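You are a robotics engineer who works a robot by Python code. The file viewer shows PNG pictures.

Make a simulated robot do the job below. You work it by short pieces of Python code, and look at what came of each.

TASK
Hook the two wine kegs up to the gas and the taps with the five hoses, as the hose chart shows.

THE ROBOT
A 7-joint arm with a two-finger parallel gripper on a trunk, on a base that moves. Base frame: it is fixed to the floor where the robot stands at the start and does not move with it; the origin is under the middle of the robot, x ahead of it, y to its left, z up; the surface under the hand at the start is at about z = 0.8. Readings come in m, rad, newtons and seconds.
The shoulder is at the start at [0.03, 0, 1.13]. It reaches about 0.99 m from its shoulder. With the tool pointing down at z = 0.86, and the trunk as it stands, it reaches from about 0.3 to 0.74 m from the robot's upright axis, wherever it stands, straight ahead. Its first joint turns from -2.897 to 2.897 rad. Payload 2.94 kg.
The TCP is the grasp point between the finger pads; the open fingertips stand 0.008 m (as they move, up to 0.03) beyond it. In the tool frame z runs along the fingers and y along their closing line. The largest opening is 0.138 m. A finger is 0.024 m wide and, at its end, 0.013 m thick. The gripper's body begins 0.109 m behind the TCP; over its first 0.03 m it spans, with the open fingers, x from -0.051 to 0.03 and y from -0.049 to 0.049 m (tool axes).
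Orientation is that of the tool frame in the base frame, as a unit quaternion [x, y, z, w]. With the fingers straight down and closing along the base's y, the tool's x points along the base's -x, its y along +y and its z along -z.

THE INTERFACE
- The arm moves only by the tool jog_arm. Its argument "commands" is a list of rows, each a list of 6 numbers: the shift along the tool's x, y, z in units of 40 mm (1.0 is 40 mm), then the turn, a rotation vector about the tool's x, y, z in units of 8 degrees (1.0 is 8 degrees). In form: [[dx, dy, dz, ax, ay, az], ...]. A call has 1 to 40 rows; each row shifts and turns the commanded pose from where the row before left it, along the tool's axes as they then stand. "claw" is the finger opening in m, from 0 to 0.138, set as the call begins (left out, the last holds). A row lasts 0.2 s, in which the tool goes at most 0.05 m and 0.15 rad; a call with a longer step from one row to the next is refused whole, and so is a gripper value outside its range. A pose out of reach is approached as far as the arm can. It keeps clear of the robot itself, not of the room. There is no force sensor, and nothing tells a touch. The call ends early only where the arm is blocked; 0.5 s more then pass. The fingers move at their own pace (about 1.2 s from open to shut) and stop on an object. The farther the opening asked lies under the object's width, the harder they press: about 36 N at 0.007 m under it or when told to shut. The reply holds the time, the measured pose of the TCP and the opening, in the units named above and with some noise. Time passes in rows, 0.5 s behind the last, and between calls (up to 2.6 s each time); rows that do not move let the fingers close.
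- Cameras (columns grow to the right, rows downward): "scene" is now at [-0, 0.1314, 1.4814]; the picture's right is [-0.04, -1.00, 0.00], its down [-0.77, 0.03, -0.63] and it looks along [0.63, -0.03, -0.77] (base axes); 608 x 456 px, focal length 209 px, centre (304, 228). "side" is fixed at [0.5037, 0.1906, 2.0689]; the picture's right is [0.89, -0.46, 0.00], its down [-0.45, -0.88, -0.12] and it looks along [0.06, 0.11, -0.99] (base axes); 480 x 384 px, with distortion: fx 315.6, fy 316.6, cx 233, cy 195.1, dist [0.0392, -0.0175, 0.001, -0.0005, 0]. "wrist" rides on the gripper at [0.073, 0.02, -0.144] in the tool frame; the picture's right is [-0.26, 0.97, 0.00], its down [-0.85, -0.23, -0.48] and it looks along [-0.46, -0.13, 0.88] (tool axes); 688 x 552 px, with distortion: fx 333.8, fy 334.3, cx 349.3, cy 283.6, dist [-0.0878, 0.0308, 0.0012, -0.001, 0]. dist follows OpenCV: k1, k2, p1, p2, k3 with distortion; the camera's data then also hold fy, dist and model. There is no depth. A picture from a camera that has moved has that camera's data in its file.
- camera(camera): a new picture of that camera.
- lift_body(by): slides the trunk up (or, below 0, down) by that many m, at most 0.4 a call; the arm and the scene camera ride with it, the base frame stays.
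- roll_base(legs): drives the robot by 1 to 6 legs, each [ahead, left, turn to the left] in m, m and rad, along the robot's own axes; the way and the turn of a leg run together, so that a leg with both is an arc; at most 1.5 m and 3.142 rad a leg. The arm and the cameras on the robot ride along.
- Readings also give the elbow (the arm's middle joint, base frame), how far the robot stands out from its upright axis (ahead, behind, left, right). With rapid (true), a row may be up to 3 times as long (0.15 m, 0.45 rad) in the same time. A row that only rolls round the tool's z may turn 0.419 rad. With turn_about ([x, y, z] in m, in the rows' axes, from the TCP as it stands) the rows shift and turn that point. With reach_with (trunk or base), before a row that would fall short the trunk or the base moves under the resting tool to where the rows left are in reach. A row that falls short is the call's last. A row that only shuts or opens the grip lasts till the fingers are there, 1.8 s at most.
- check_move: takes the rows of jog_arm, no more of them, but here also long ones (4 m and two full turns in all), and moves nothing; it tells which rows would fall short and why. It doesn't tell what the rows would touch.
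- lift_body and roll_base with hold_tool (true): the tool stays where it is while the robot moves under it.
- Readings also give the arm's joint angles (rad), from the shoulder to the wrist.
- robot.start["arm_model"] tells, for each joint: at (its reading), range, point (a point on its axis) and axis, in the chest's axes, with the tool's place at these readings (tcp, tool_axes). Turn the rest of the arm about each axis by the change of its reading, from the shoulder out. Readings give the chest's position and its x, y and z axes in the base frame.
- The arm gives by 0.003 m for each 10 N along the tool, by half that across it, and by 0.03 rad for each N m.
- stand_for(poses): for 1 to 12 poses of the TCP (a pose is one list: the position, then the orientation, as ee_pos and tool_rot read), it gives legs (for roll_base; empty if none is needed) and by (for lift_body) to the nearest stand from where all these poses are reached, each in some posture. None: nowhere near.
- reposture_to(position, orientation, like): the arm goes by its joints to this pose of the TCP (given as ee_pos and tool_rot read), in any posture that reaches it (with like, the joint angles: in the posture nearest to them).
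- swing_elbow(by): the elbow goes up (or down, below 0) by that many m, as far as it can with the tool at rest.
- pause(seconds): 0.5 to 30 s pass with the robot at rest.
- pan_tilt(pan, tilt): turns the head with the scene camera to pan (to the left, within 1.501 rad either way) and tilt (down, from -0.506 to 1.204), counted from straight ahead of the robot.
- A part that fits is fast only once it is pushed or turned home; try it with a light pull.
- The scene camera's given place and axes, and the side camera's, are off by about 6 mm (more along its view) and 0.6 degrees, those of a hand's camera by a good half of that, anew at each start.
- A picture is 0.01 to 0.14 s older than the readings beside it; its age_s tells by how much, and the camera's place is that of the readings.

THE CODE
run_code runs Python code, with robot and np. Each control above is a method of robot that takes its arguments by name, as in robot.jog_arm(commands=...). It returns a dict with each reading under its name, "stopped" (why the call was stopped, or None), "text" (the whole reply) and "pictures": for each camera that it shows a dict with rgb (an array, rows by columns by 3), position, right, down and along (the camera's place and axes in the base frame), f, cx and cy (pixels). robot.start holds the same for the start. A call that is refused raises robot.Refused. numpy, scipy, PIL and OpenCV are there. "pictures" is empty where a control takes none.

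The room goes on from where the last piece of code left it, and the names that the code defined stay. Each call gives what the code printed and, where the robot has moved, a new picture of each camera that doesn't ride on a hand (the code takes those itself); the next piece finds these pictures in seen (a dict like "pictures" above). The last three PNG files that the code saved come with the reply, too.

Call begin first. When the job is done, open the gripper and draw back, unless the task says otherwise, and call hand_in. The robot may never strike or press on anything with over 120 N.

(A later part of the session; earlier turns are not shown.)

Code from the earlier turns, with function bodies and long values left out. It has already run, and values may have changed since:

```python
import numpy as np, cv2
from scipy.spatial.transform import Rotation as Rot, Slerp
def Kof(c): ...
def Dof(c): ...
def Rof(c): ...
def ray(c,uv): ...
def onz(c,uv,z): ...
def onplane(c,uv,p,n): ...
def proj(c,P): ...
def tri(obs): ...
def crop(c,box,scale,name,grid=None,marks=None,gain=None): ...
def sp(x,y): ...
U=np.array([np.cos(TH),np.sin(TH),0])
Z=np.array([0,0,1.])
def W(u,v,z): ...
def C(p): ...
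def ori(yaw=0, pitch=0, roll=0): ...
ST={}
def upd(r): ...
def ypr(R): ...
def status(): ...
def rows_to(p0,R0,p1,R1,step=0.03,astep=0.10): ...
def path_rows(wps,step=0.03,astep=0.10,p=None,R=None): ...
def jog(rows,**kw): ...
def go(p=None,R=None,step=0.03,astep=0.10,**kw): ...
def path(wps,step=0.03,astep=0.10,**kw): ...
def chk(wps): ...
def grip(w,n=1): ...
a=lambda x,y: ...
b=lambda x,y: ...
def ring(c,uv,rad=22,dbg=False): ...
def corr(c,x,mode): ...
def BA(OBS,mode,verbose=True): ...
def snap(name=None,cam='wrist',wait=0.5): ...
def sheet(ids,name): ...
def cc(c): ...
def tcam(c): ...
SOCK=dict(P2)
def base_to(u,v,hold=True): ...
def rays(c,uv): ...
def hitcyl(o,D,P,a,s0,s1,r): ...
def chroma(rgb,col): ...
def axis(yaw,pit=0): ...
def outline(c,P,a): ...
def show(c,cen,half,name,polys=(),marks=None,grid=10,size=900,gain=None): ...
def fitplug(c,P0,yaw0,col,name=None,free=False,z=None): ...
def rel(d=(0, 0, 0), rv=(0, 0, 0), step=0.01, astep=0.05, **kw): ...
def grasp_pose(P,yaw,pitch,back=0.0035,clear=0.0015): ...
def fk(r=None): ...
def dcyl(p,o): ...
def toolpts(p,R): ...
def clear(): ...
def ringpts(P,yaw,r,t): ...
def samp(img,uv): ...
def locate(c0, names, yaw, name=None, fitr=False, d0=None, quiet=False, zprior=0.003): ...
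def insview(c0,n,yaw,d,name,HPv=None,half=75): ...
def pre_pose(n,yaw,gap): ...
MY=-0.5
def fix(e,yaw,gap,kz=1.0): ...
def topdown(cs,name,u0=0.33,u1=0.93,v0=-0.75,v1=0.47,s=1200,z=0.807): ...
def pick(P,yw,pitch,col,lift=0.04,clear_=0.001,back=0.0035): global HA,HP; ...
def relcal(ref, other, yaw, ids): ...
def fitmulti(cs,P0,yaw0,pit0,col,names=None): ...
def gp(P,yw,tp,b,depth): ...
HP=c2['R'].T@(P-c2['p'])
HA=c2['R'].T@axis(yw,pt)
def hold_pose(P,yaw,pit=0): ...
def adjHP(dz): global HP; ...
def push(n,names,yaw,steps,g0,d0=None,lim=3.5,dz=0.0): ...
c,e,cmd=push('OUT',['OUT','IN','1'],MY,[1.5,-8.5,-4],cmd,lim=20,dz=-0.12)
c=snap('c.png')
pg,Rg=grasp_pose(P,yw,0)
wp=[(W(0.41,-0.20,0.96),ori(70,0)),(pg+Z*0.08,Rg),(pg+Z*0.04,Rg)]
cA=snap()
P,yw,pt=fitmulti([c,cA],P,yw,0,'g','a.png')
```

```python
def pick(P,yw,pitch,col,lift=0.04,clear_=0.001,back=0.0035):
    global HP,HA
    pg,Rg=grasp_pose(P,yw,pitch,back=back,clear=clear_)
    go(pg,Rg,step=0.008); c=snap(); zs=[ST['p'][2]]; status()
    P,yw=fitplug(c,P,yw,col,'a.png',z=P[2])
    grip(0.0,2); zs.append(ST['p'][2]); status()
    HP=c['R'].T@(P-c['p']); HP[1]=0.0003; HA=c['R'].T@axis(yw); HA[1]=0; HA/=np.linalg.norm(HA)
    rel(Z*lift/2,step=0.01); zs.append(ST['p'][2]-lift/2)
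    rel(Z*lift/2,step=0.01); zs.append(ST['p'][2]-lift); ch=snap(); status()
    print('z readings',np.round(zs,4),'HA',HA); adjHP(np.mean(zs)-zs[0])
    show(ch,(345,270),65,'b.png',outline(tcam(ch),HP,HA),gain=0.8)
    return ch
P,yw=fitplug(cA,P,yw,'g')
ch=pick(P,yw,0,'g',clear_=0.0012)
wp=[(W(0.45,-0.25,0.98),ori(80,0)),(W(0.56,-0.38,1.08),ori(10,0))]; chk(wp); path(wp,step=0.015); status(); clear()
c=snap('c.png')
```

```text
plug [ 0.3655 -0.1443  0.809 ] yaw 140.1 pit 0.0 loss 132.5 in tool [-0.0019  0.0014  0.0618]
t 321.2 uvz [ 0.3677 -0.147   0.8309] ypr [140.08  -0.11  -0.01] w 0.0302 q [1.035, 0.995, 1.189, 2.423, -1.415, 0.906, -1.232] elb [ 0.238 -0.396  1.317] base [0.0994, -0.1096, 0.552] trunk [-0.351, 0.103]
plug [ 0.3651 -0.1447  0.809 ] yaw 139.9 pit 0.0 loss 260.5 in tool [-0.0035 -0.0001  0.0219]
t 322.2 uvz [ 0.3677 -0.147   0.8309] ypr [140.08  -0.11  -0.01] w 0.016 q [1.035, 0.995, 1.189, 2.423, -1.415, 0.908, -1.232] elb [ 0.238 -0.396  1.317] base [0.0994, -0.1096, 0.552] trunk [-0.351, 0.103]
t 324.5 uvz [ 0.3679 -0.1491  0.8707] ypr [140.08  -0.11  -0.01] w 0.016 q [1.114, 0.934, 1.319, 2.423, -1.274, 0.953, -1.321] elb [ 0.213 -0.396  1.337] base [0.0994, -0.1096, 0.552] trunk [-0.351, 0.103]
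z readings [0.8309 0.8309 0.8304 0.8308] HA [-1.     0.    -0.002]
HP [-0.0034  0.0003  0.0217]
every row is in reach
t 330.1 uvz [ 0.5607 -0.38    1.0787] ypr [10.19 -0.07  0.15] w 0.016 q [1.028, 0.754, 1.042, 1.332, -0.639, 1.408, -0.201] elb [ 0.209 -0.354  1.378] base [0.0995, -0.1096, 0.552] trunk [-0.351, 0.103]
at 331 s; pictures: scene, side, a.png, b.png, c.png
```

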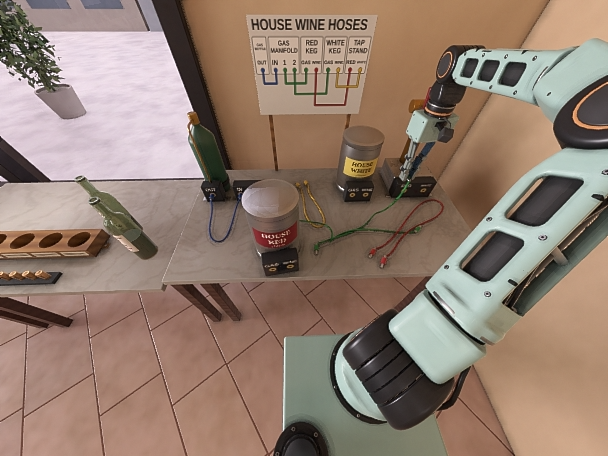

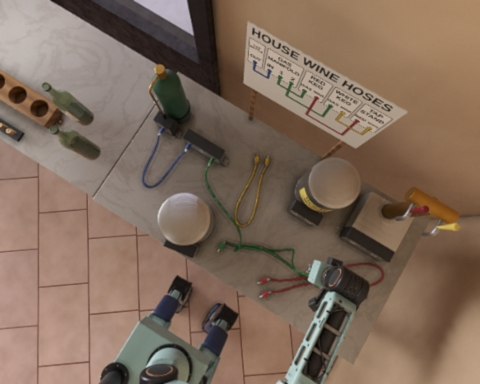

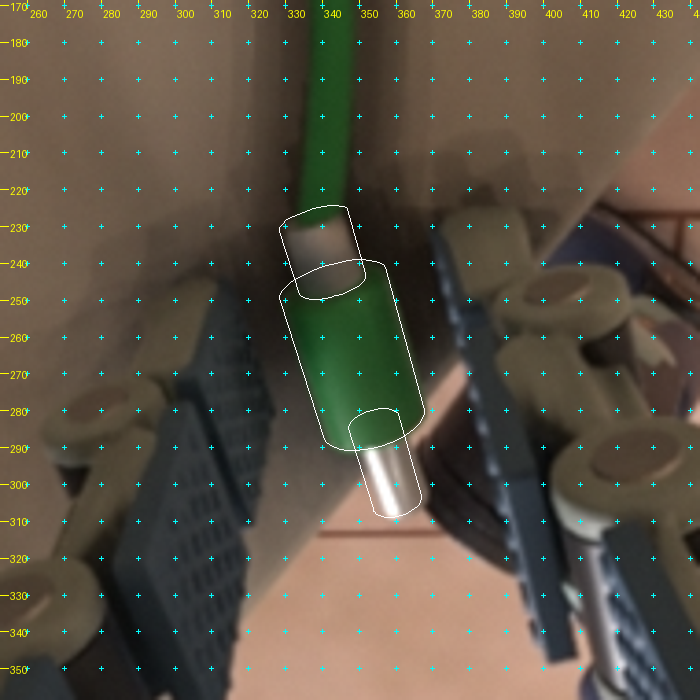

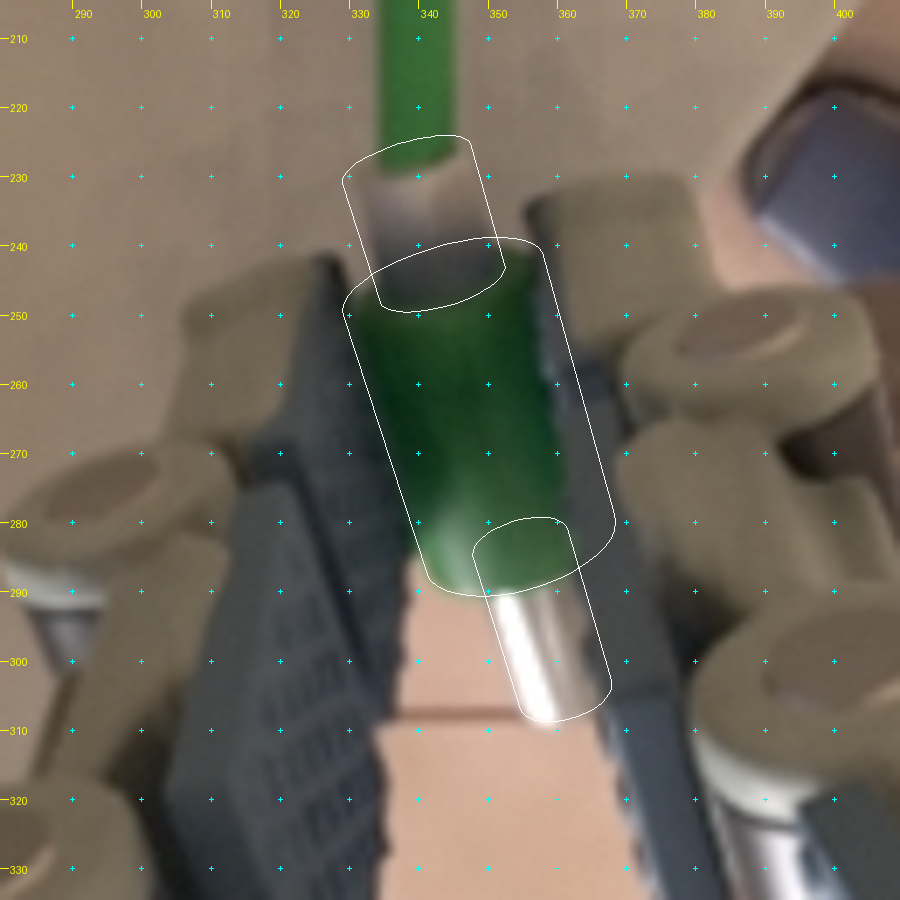

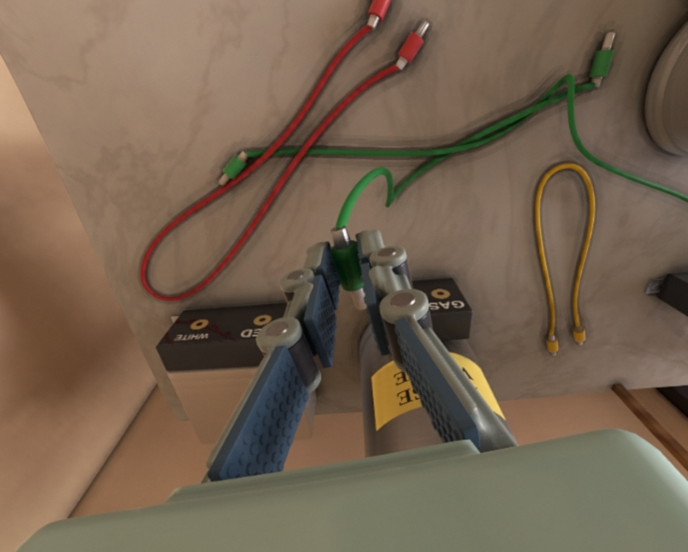

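```python
wp=[(W(0.59,-0.46,1.20),ori(0,5))]; chk(wp); path(wp,step=0.012); status(); clear()
c=snap('c.png'); crop(seen['side'],(190,170,400,330),6,'a.png') if False else None
s=robot.camera(camera='side')['pictures']['side']; crop(s,(190,170,400,330),6,'a.png')
```

```text
every row is in reach
t 333.7 uvz [ 0.5908 -0.4607  1.2   ] ypr [0.29 5.04 0.1 ] w 0.016 q [0.871, 0.831, 0.976, 0.702, -0.656, 1.735, -0.293] elb [ 0.253 -0.343  1.358] base [0.0994, -0.1096, 0.552] trunk [-0.351, 0.103]
at 334 s; pictures: scene, side, c.png, a.png
```

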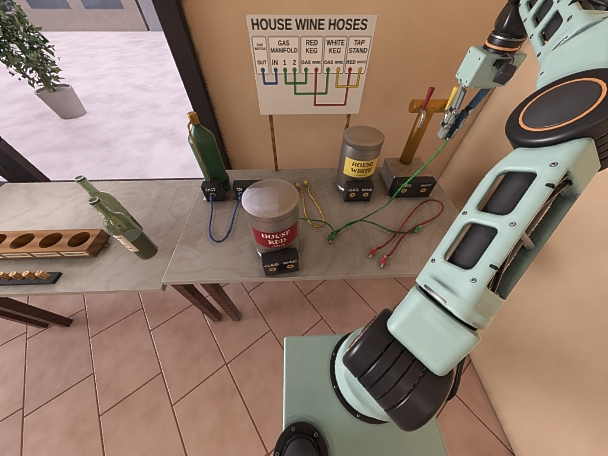

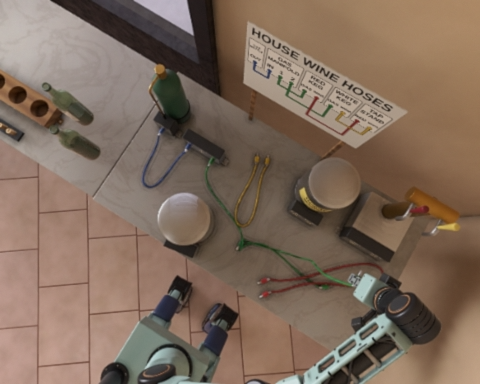

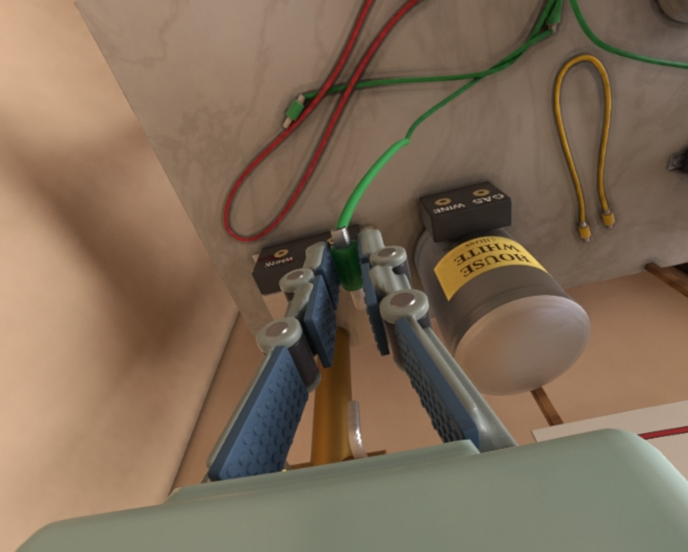

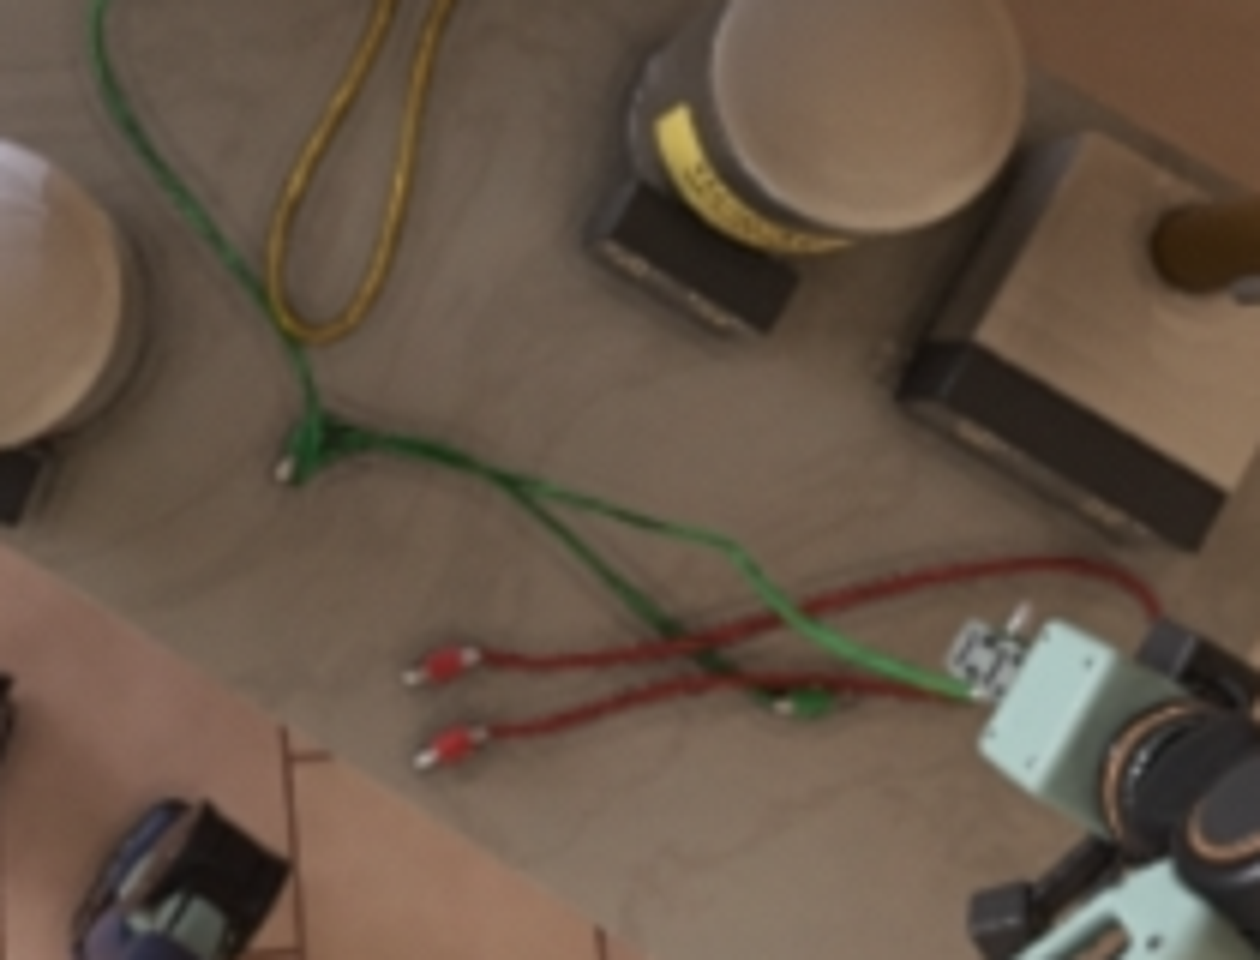

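```python
wp=[(W(0.58,-0.46,1.31),ori(0,15))]; chk(wp); path(wp,step=0.01); status(); clear()
c=snap('c.png')
s=robot.camera(camera='side')['pictures']['side']; crop(s,(190,170,400,330),6,'a.png')
s=robot.camera(camera='scene')['pictures']['scene']; crop(s,(280,90,480,280),6,'b.png')
```

```text
every row is in reach
err (array([-0.0019,  0.0031,  0.0019]), array([ 0.1794,  0.1114, -0.0938]))
t 337.1 uvz [ 0.5781 -0.4569  1.3119] ypr [ 0.04 14.89 -0.2 ] w 0.016 q [0.831, 0.752, 0.981, 0.454, -0.606, 1.84, -0.372] elb [ 0.249 -0.322  1.381] base [0.0994, -0.1096, 0.552] trunk [-0.351, 0.103]
at 338 s; pictures: scene, side, c.png, a.png, b.png
```

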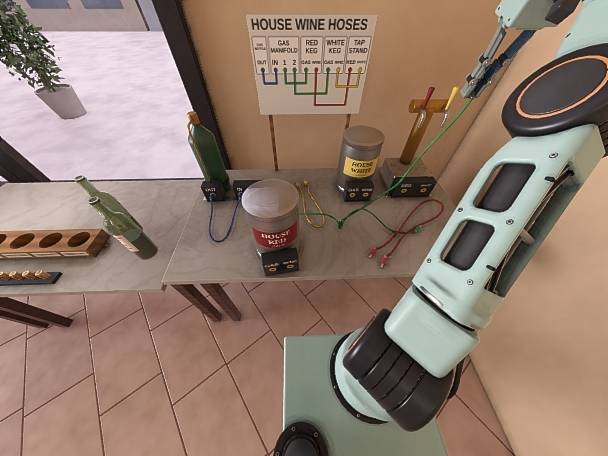

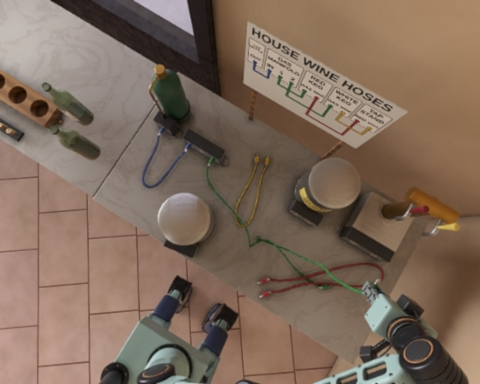

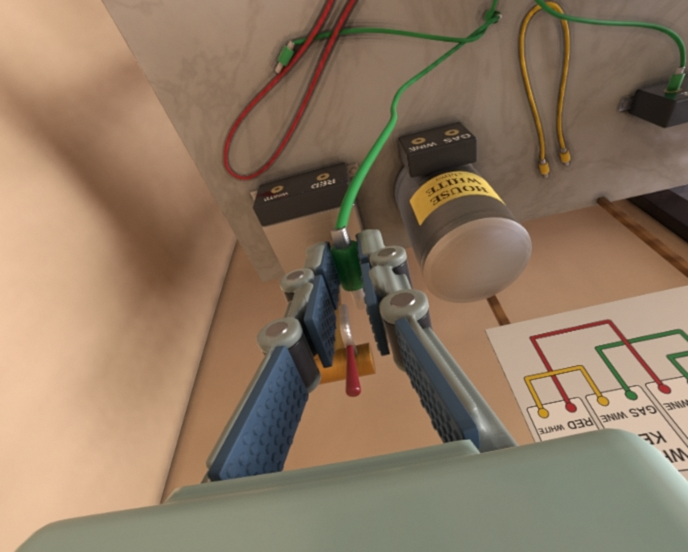

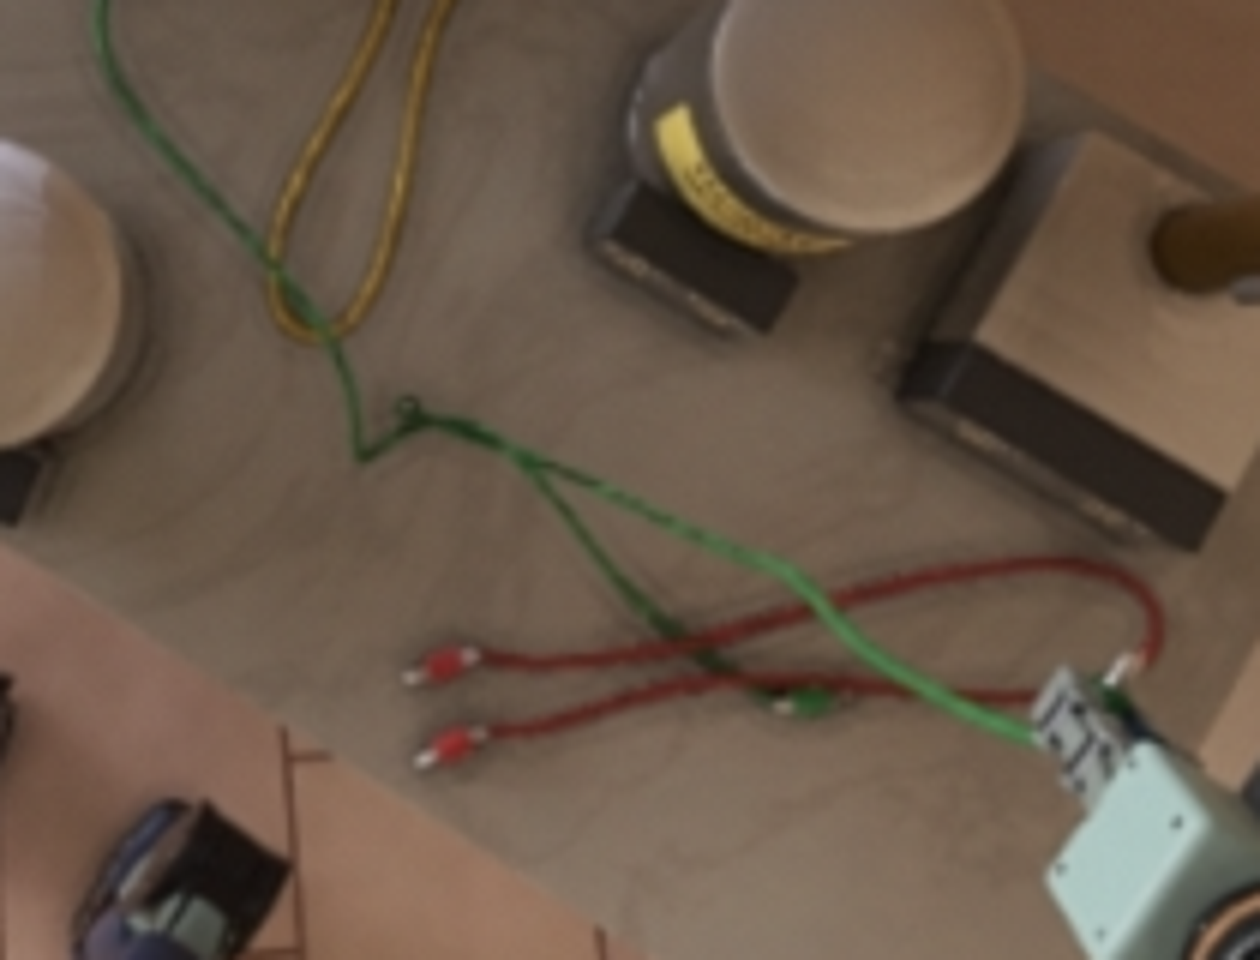

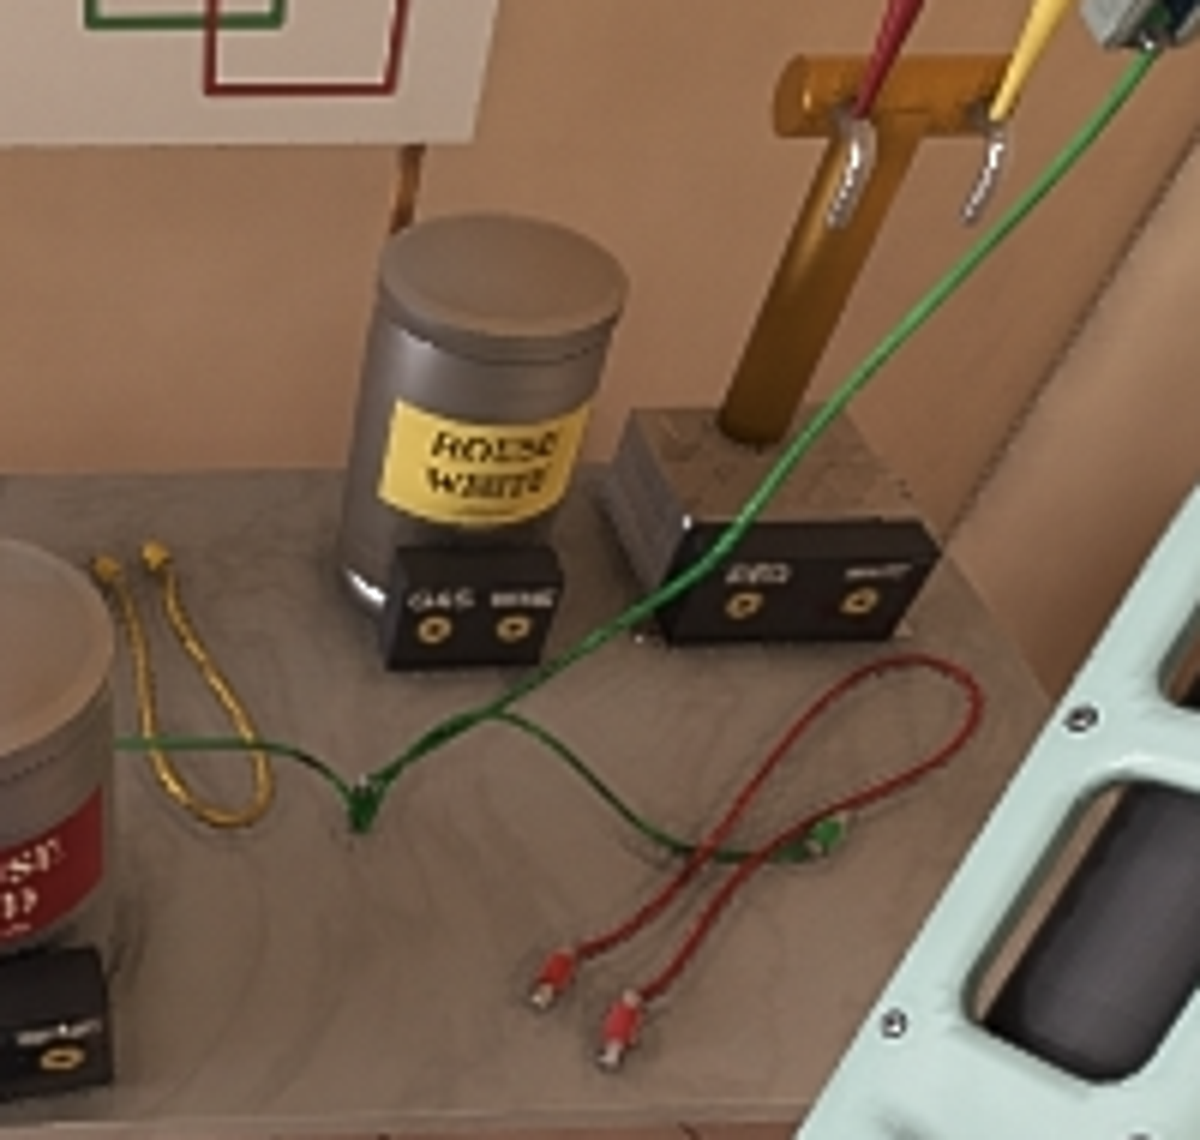

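```python
upd(robot.lift_body(by=0.09,hold_tool=True))
wp=[(W(0.57,-0.33,1.42),ori(0,20)),(W(0.57,-0.28,1.52),ori(0,25))]; chk(wp); path(wp,step=0.012); status(); clear()
upd(robot.pause(seconds=1.5))
s=robot.camera(camera='scene')['pictures']['scene']; crop(s,(260,60,480,290),5,'b.png')
```

```text
every row is in reach
t 344.9 uvz [ 0.5694 -0.2803  1.5204] ypr [ 0.2  24.98 -0.09] w 0.016 q [0.846, 0.443, 1.161, 0.698, -0.485, 1.756, -0.04] elb [ 0.186 -0.252  1.538] base [0.0994, -0.1096, 0.552] trunk [-0.441, 0.013]
at 347 s; pictures: scene, side, b.png
```

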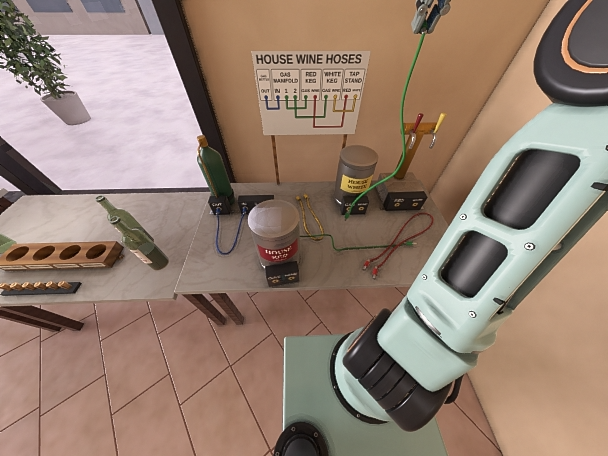

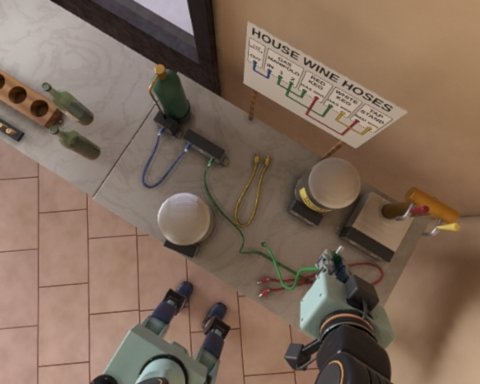

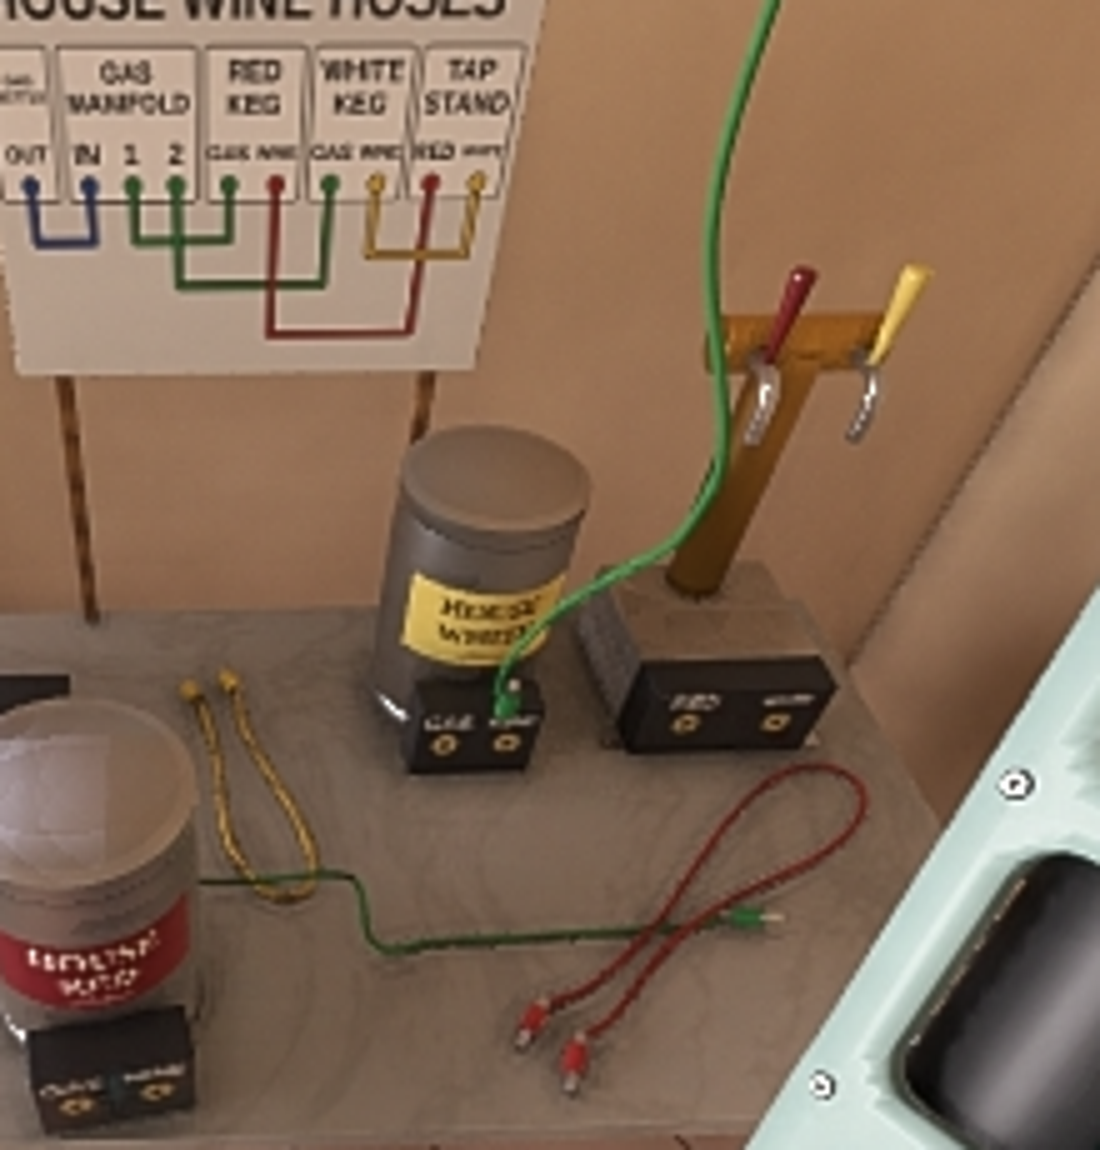

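```python
P,e=tri([(seen['scene'],(347,215)),(seen['side'],(264,244))]); print(C(P),e)
wp=[(W(0.56,-0.22,1.62),ori(0,35)),(W(0.53,0.05,1.62),ori(0,35))]; chk(wp); path(wp,step=0.02); status()
base_to(0.08,0.08)
wp=[(W(0.52,0.24,1.62),ori(0,35))]; chk(wp); path(wp,step=0.02); status()
wp=[(W(0.52,0.24,1.40),ori(0,10))]; chk(wp); path(wp,step=0.02); status()
upd(robot.pause(seconds=1.5))
```

```text
[ 0.5534 -0.2079  0.9918] [array([1. , 0.1]), array([-0.8, -0.8])]
would fall short: row 2, 5 (row 2: the arm is stretched; short by 0.01 m and 0.017 rad; no clear posture reaches the last pose from here; it does with the base 0.141 m ahead and 0.141 to the left; it does with the tool turned by [0.14, -0.227, 0.0] rad about the base axes; with reach_with the robot looks for a place from which the rows are in reach)
err (array([ 0.0013, -0.0475, -0.0018]), array([-0.1362, -0.4162,  0.1347]))
t 356.2 uvz [0.5313 0.0025 1.6182] ypr [-0.03 35.42  0.19] w 0.016 q [-0.476, 0.447, -0.236, 0.147, -0.066, 1.962, 0.243] elb [ 0.225 -0.07   1.531] base [0.0994, -0.1096, 0.552] trunk [-0.441, 0.013]
t 357.4 uvz [0.5328 0.0025 1.6187] ypr [-0.03 35.42  0.19] w 0.016 q [-0.436, 0.496, -0.204, 0.038, -0.068, 2.016, 0.23] elb [ 0.242 -0.065  1.524] base [0.1005, -0.1073, 0.549] trunk [-0.44, 0.014]
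base uv [ 0.0286 -0.1442  0.    ] [0.532, 0.283, 0.283, 0.283]
would fall short: row 1, 2, 3 (row 1: the arm is stretched; short by 0.06 m and 0.0 rad; no clear posture reaches the last pose from here; it does with the base 0.212 m ahead and 0.212 to the left; it does with the tool turned by [0.454, -0.157, 0.209] rad about the base axes; with reach_with the robot looks for a place from which the rows are in reach)
err (array([ 0.0121, -0.2185, -0.0037]), array([-0.1362, -0.4162,  0.1347]))
t 358.6 uvz [0.5321 0.0215 1.6163] ypr [-0.03 35.42  0.19] w 0.016 q [-0.534, 0.417, -0.25, 0.222, -0.091, 1.922, 0.271] elb [ 0.215 -0.059  1.536] base [0.1005, -0.1073, 0.549] trunk [-0.44, 0.014]
would fall short: row 4 (row 4: joint 6 at its end (1 is at the shoulder); short by 0.027 m and 0.035 rad; no clear posture reaches the last pose from here; it does with the base 0.071 m ahead and 0.071 to the left; it does with the tool turned by [0.244, -0.052, 0.035] rad about the base axes; with reach_with the robot looks for a place from which the rows are in reach)
err (array([ 0.0015, -0.0264,  0.023 ]), array([ 0.0475, -3.1272, -0.0108]))
t 362.3 uvz [0.5215 0.2136 1.423 ] ypr [ 0.   13.13 -0.05] w 0.016 q [-0.744, 0.747, -0.089, 0.218, -0.089, 1.997, 0.632] elb [0.258 0.037 1.46 ] base [0.1005, -0.1073, 0.549] trunk [-0.44, 0.014]
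at 364 s; pictures: scene, side
```

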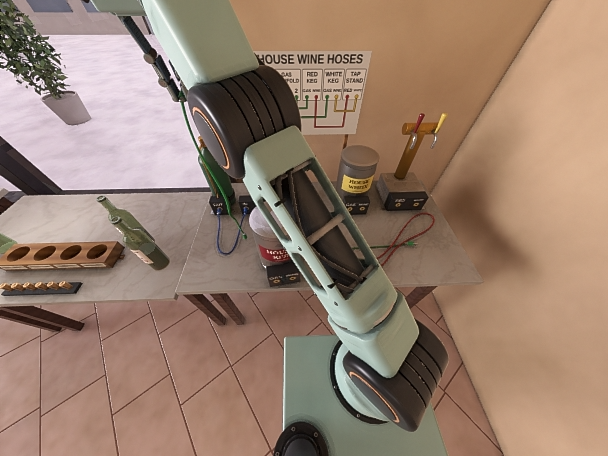

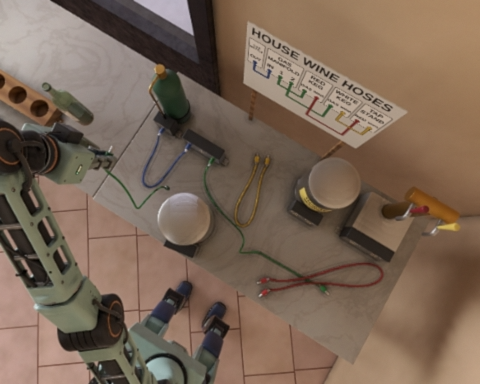

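```python
def ok(wps):
    rows,p,R=path_rows(wps,0.1,0.3); t=robot.check_move(commands=rows)['text']
    if 'every row is in reach' not in t: raise RuntimeError(t)
def mv(wps,step=0.03,astep=0.10,**kw):
    ok(wps); r=path(wps,step,astep,**kw); status(); clear()
    if r.get('stopped') or np.linalg.norm(ST['err'][0])>0.008: raise RuntimeError('fell short')
    return r
mv([(W(0.49,0.22,1.40),ori(0,28))],step=0.015)
base_to(0.08,0.08)
upd(robot.pause(seconds=1.0))
```

```text
t 366.8 uvz [0.4887 0.2218 1.3999] ypr [ 0.37 27.7   0.42] w 0.016 q [-1.031, 0.281, -0.218, 1.152, -0.288, 1.377, 0.826] elb [ 0.13  -0.033  1.557] base [0.1005, -0.1073, 0.549] trunk [-0.44, 0.014]
t 369.1 uvz [0.4873 0.2223 1.4012] ypr [-0.01 27.65 -0.08] w 0.016 q [-1.012, 0.12, -0.229, 1.356, -0.316, 1.326, 0.806] elb [ 0.115 -0.021  1.575] base [0.0761, -0.0452, 0.547] trunk [-0.44, 0.013]
base uv [ 0.0407 -0.0786  0.    ] [0.47, 0.283, 0.356, 0.283]
at 371 s; pictures: scene, side
```

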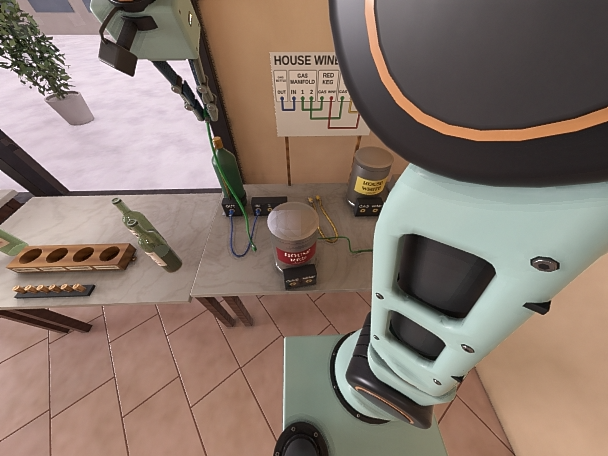

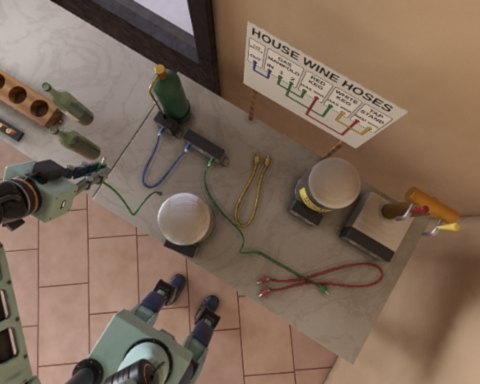

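```python
print(ST['r']['text'])
r=robot.reposture_to(position=[float(x) for x in ST['p']],orientation=[float(x) for x in Rot.from_matrix(ST['R']).as_quat()],like=[-0.1,0.18,0.8,1.35,-0.45,1.35,0.8]); upd(r); status()
base_to(0.08,0.08)
upd(robot.pause(seconds=1.0))
```

```text
clock: 370.4
ee_pos: [0.2963, 0.4461, 1.4013]
tool_rot: [-0.266, 0.934, 0.065, 0.23]
gripper_width: 0.016
joint angles: [-1.012, 0.12, -0.229, 1.356, -0.316, 1.326, 0.806]
elbow: [0.1084, 0.0428, 1.575]
trunk travel left (down, up): [-0.44, 0.013]
robot x, y, heading: [0.0761, -0.0451, 0.547]
stands out: [0.47, 0.283, 0.356, 0.283]
chest position: [0.0746, -0.0483, 1.2207]
chest axes: [[0.8534, 0.5212, 0.0], [-0.5212, 0.8534, 0.0], [0.0, 0.0, 1.0]]
head pan, tilt: [-0.044, 0.885]
t 373.5 uvz [0.4871 0.2225 1.4014] ypr [-0.13 27.41 -0.1 ] w 0.016 q [-0.175, 0.157, 0.752, 1.351, -0.483, 1.379, 0.916] elb [ 0.144 -0.046  1.572] base [0.0761, -0.0451, 0.547] trunk [-0.44, 0.013]
t 375.0 uvz [0.4873 0.2219 1.4016] ypr [-0.16 27.38 -0.21] w 0.016 q [-0.099, 0.061, 0.717, 1.438, -0.389, 1.328, 0.833] elb [ 0.123 -0.025  1.577] base [0.0669, -0.0206, 0.548] trunk [-0.441, 0.013]
base uv [ 0.0459 -0.0528  0.    ] [0.463, 0.283, 0.327, 0.283]
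at 376 s; pictures: scene, side
```

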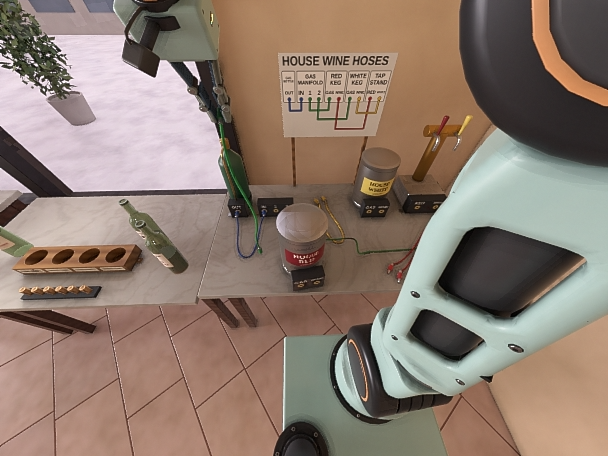

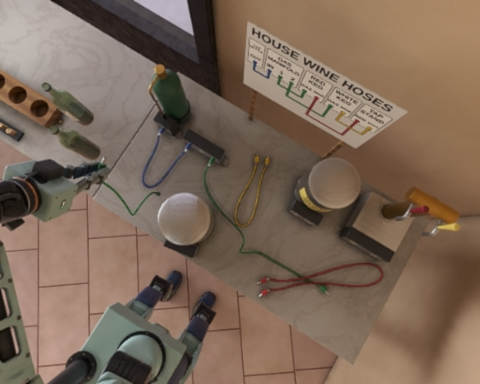

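```python
P,e=tri([(seen['scene'],(261,251)),(seen['side'],(157,194))]); print(C(P),e)
mv([(W(0.50,0.25,1.36),ori(0,3))],step=0.015)
upd(robot.swing_elbow(by=-0.05)); status()
r=base_to(0.08,0.06); print(r['text'][:200])
upd(robot.pause(seconds=1.0))
```

```text
[0.5085 0.2229 0.8744] [array([0.6, 0.1]), array([-0.5, -0.4])]
t 377.5 uvz [0.4998 0.2508 1.3591] ypr [0.4  2.68 0.18] w 0.016 q [-0.222, 0.457, 0.723, 1.016, -0.335, 1.724, 0.81] elb [0.25  0.007 1.532] base [0.0669, -0.0206, 0.548] trunk [-0.441, 0.013]
t 379.2 uvz [0.5018 0.2488 1.3609] ypr [0.41 2.96 0.34] w 0.016 q [0.019, 0.737, 1.503, 1.012, -0.846, 1.904, 1.082] elb [ 0.324 -0.023  1.486] base [0.0669, -0.0206, 0.548] trunk [-0.441, 0.013]
t 382.5 uvz [0.4996 0.253  1.3601] ypr [0.15 2.75 0.04] w 0.016 q [0.559, 0.67, 1.803, 1.393, -0.724, 1.831, 1.065] elb [ 0.312 -0.024  1.509] base [0.0355, 0.0957, 0.554] trunk [-0.441, 0.013]
base uv [0.0807 0.0625 0.    ] [0.463, 0.283, 0.283, 0.283]
clock: 382.5
ee_pos: [0.2904, 0.4788, 1.3601]
tool_rot: [-0.276, 0.961, 0.007, 0.023]
gripper_width: 0.016
joint angles: [0.559, 0.67, 1.803, 1.393, -0.724, 1.831, 1.065]
elbow: [0.2777, 0.1445, 1.509
at 384 s; pictures: scene, side
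```

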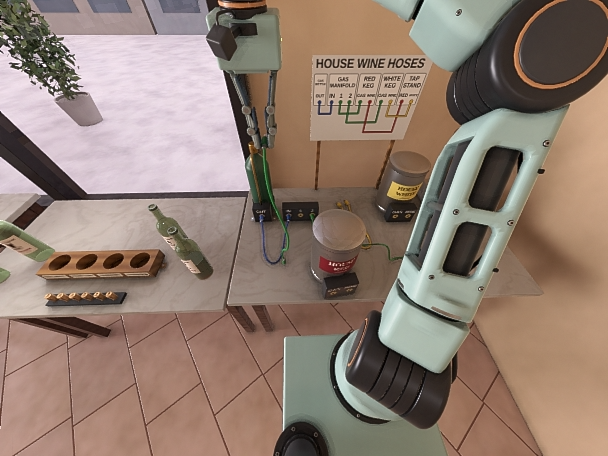

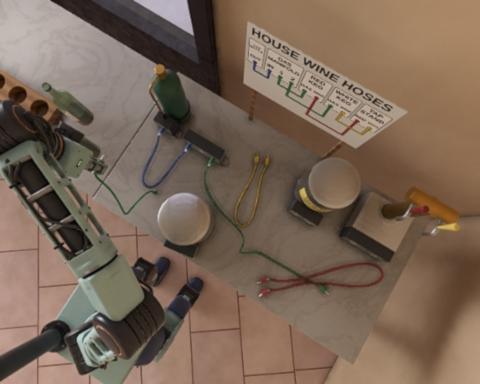

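```python
mv([(W(0.47,0.385,1.37),ori(0,5))],step=0.012)
upd(robot.pause(seconds=2.0))
mv([(W(0.47,0.385,1.32),ori(0,3)),(W(0.57,0.30,1.25),ori(0,0)),(W(0.64,0.22,1.14),ori(0,0))],step=0.012)
upd(robot.lift_body(by=-0.09,hold_tool=True)); status()
mv([(W(0.695,0.175,0.96),ori(0,0))],step=0.012)
c=snap('a.png')
```

```text
t 386.5 uvz [0.4699 0.386  1.3695] ypr [-0.07  5.01  0.  ] w 0.016 q [0.052, 0.599, 1.499, 1.176, -0.71, 1.824, 1.206] elb [0.316 0.085 1.518] base [0.0355, 0.0958, 0.554] trunk [-0.441, 0.013]
t 395.2 uvz [0.6405 0.2184 1.141 ] ypr [-0.1  -0.19  0.17] w 0.016 q [0.431, 0.963, 1.354, 1.41, -0.93, 1.489, 0.878] elb [ 0.394 -0.035  1.421] base [0.0355, 0.0958, 0.554] trunk [-0.441, 0.013]
t 397.4 uvz [0.6411 0.2191 1.1412] ypr [-0.1  -0.11  0.03] w 0.016 q [0.389, 0.89, 1.422, 1.223, -0.88, 1.677, 0.815] elb [ 0.387 -0.015  1.354] base [0.0355, 0.0958, 0.554] trunk [-0.351, 0.103]
err (array([-0.0008,  0.0008, -0.0035]), array([-0.0472, -0.2517, -0.0065]))
t 401.3 uvz [0.6942 0.1758 0.9565] ypr [0.01 0.25 0.05] w 0.016 q [0.424, 1.134, 1.251, 1.321, -1.065, 1.395, 0.775] elb [ 0.425 -0.048  1.276] base [0.0355, 0.0958, 0.554] trunk [-0.351, 0.103]
  clear redkeg forearm 0.122 wrist 0.124 hand 0.074
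at 402 s; pictures: scene, side, a.png
```

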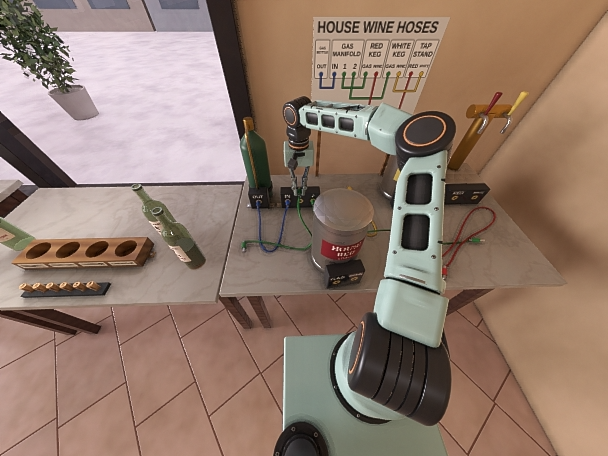

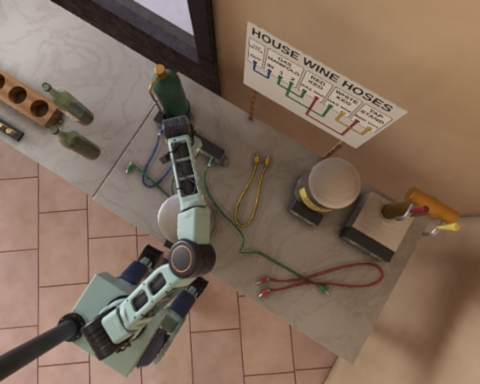

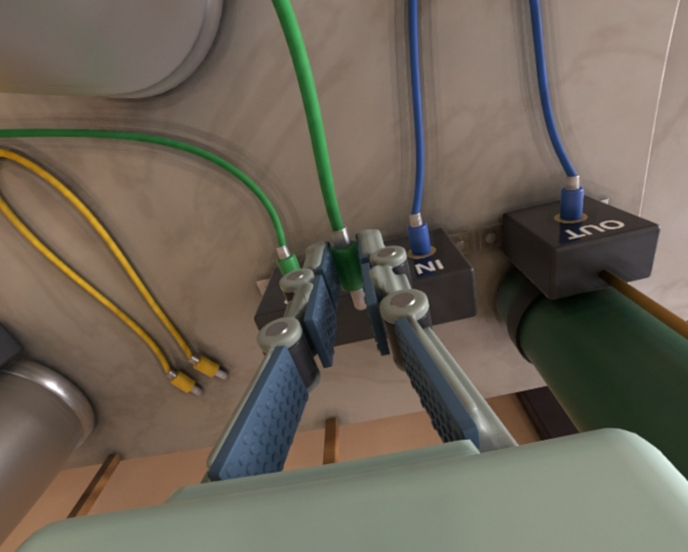

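```python
upd(robot.swing_elbow(by=0.06)); status()
p,R=pre_pose('1',MY,0.014); print(C(p))
mv([(p+Z*0.04,R),(p,R)],step=0.012)
NM=['1','IN','OUT']
c=snap('c.png'); d=locate(c,NM,MY); e=insview(c,'1',MY,d,None)
fix(e,MY,0.003); status()
c=snap(); d=locate(c,NM,MY); e=insview(c,'1',MY,d,'a.png')
if abs(e[1])<0.001 and abs(e[2])<0.0013:
    rel(axis(MY+90)*e[1]*0.7)
    c,e,cmd=push('1',NM,MY,[5,4,3],e[0]*1e3)
```

```text
t 403.0 uvz [0.6964 0.1745 0.9572] ypr [0.01 0.25 0.05] w 0.016 q [0.295, 0.935, 0.88, 1.318, -0.724, 1.21, 0.62] elb [ 0.408 -0.003  1.327] base [0.0355, 0.0958, 0.554] trunk [-0.351, 0.103]
[0.6988 0.1721 0.8683]
t 405.4 uvz [0.699  0.1724 0.869 ] ypr [-0.43 -0.    0.  ] w 0.016 q [0.257, 1.049, 0.785, 1.342, -0.775, 1.065, 0.649] elb [0.43  0.001 1.292] base [0.0355, 0.0958, 0.554] trunk [-0.351, 0.103]
  clear redkeg forearm 0.073 wrist 0.102 hand 0.073
locate d(uvz mm) [ 0.04 -1.21  0.12] r 0.01210 n {'1': 41, 'IN': 48, 'OUT': 40} rms 0.38
socket - tip (ahead,left,up) mm [13.95 -1.22 -0.49] plug yaw -0.43 pitch 0.11
t 406.9 uvz [0.7088 0.1705 0.8676] ypr [-0.43 -0.11  0.03] w 0.016 q [0.244, 1.072, 0.78, 1.288, -0.771, 1.086, 0.625] elb [0.437 0.007 1.282] base [0.0355, 0.0958, 0.554] trunk [-0.351, 0.103]
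locate d(uvz mm) [-0.53 -1.36  0.1 ] r 0.01210 n {'1': 34, 'IN': 45, 'OUT': 38} rms 0.44
socket - tip (ahead,left,up) mm [3.59 0.04 0.69] plug yaw -0.43 pitch 0.11
cmd -1.4 [0.7144 0.172  0.8688] [-0.43 -0.    0.  ] d [ 0.3 -0.4  1.1] socket - tip (ahead,left,up) mm [-1.24 -0.46  0.53] plug yaw -0.43 pitch 0.11
cmd -5.4 [0.717  0.1705 0.869 ] [-0.47 -0.25 -0.05] d [ 0.6 -1.7  1.2] socket - tip (ahead,left,up) mm [-3.51 -0.19  0.51] plug yaw -0.47 pitch -0.14
cmd -8.4 [0.7201 0.1709 0.8688] [-0.47 -0.25 -0.05] d [ 0.6 -1.3  1. ] socket - tip (ahead,left,up) mm [-6.63 -0.2   0.53] plug yaw -0.47 pitch -0.14
at 411 s; pictures: scene, side, c.png, a.png, b.png
```

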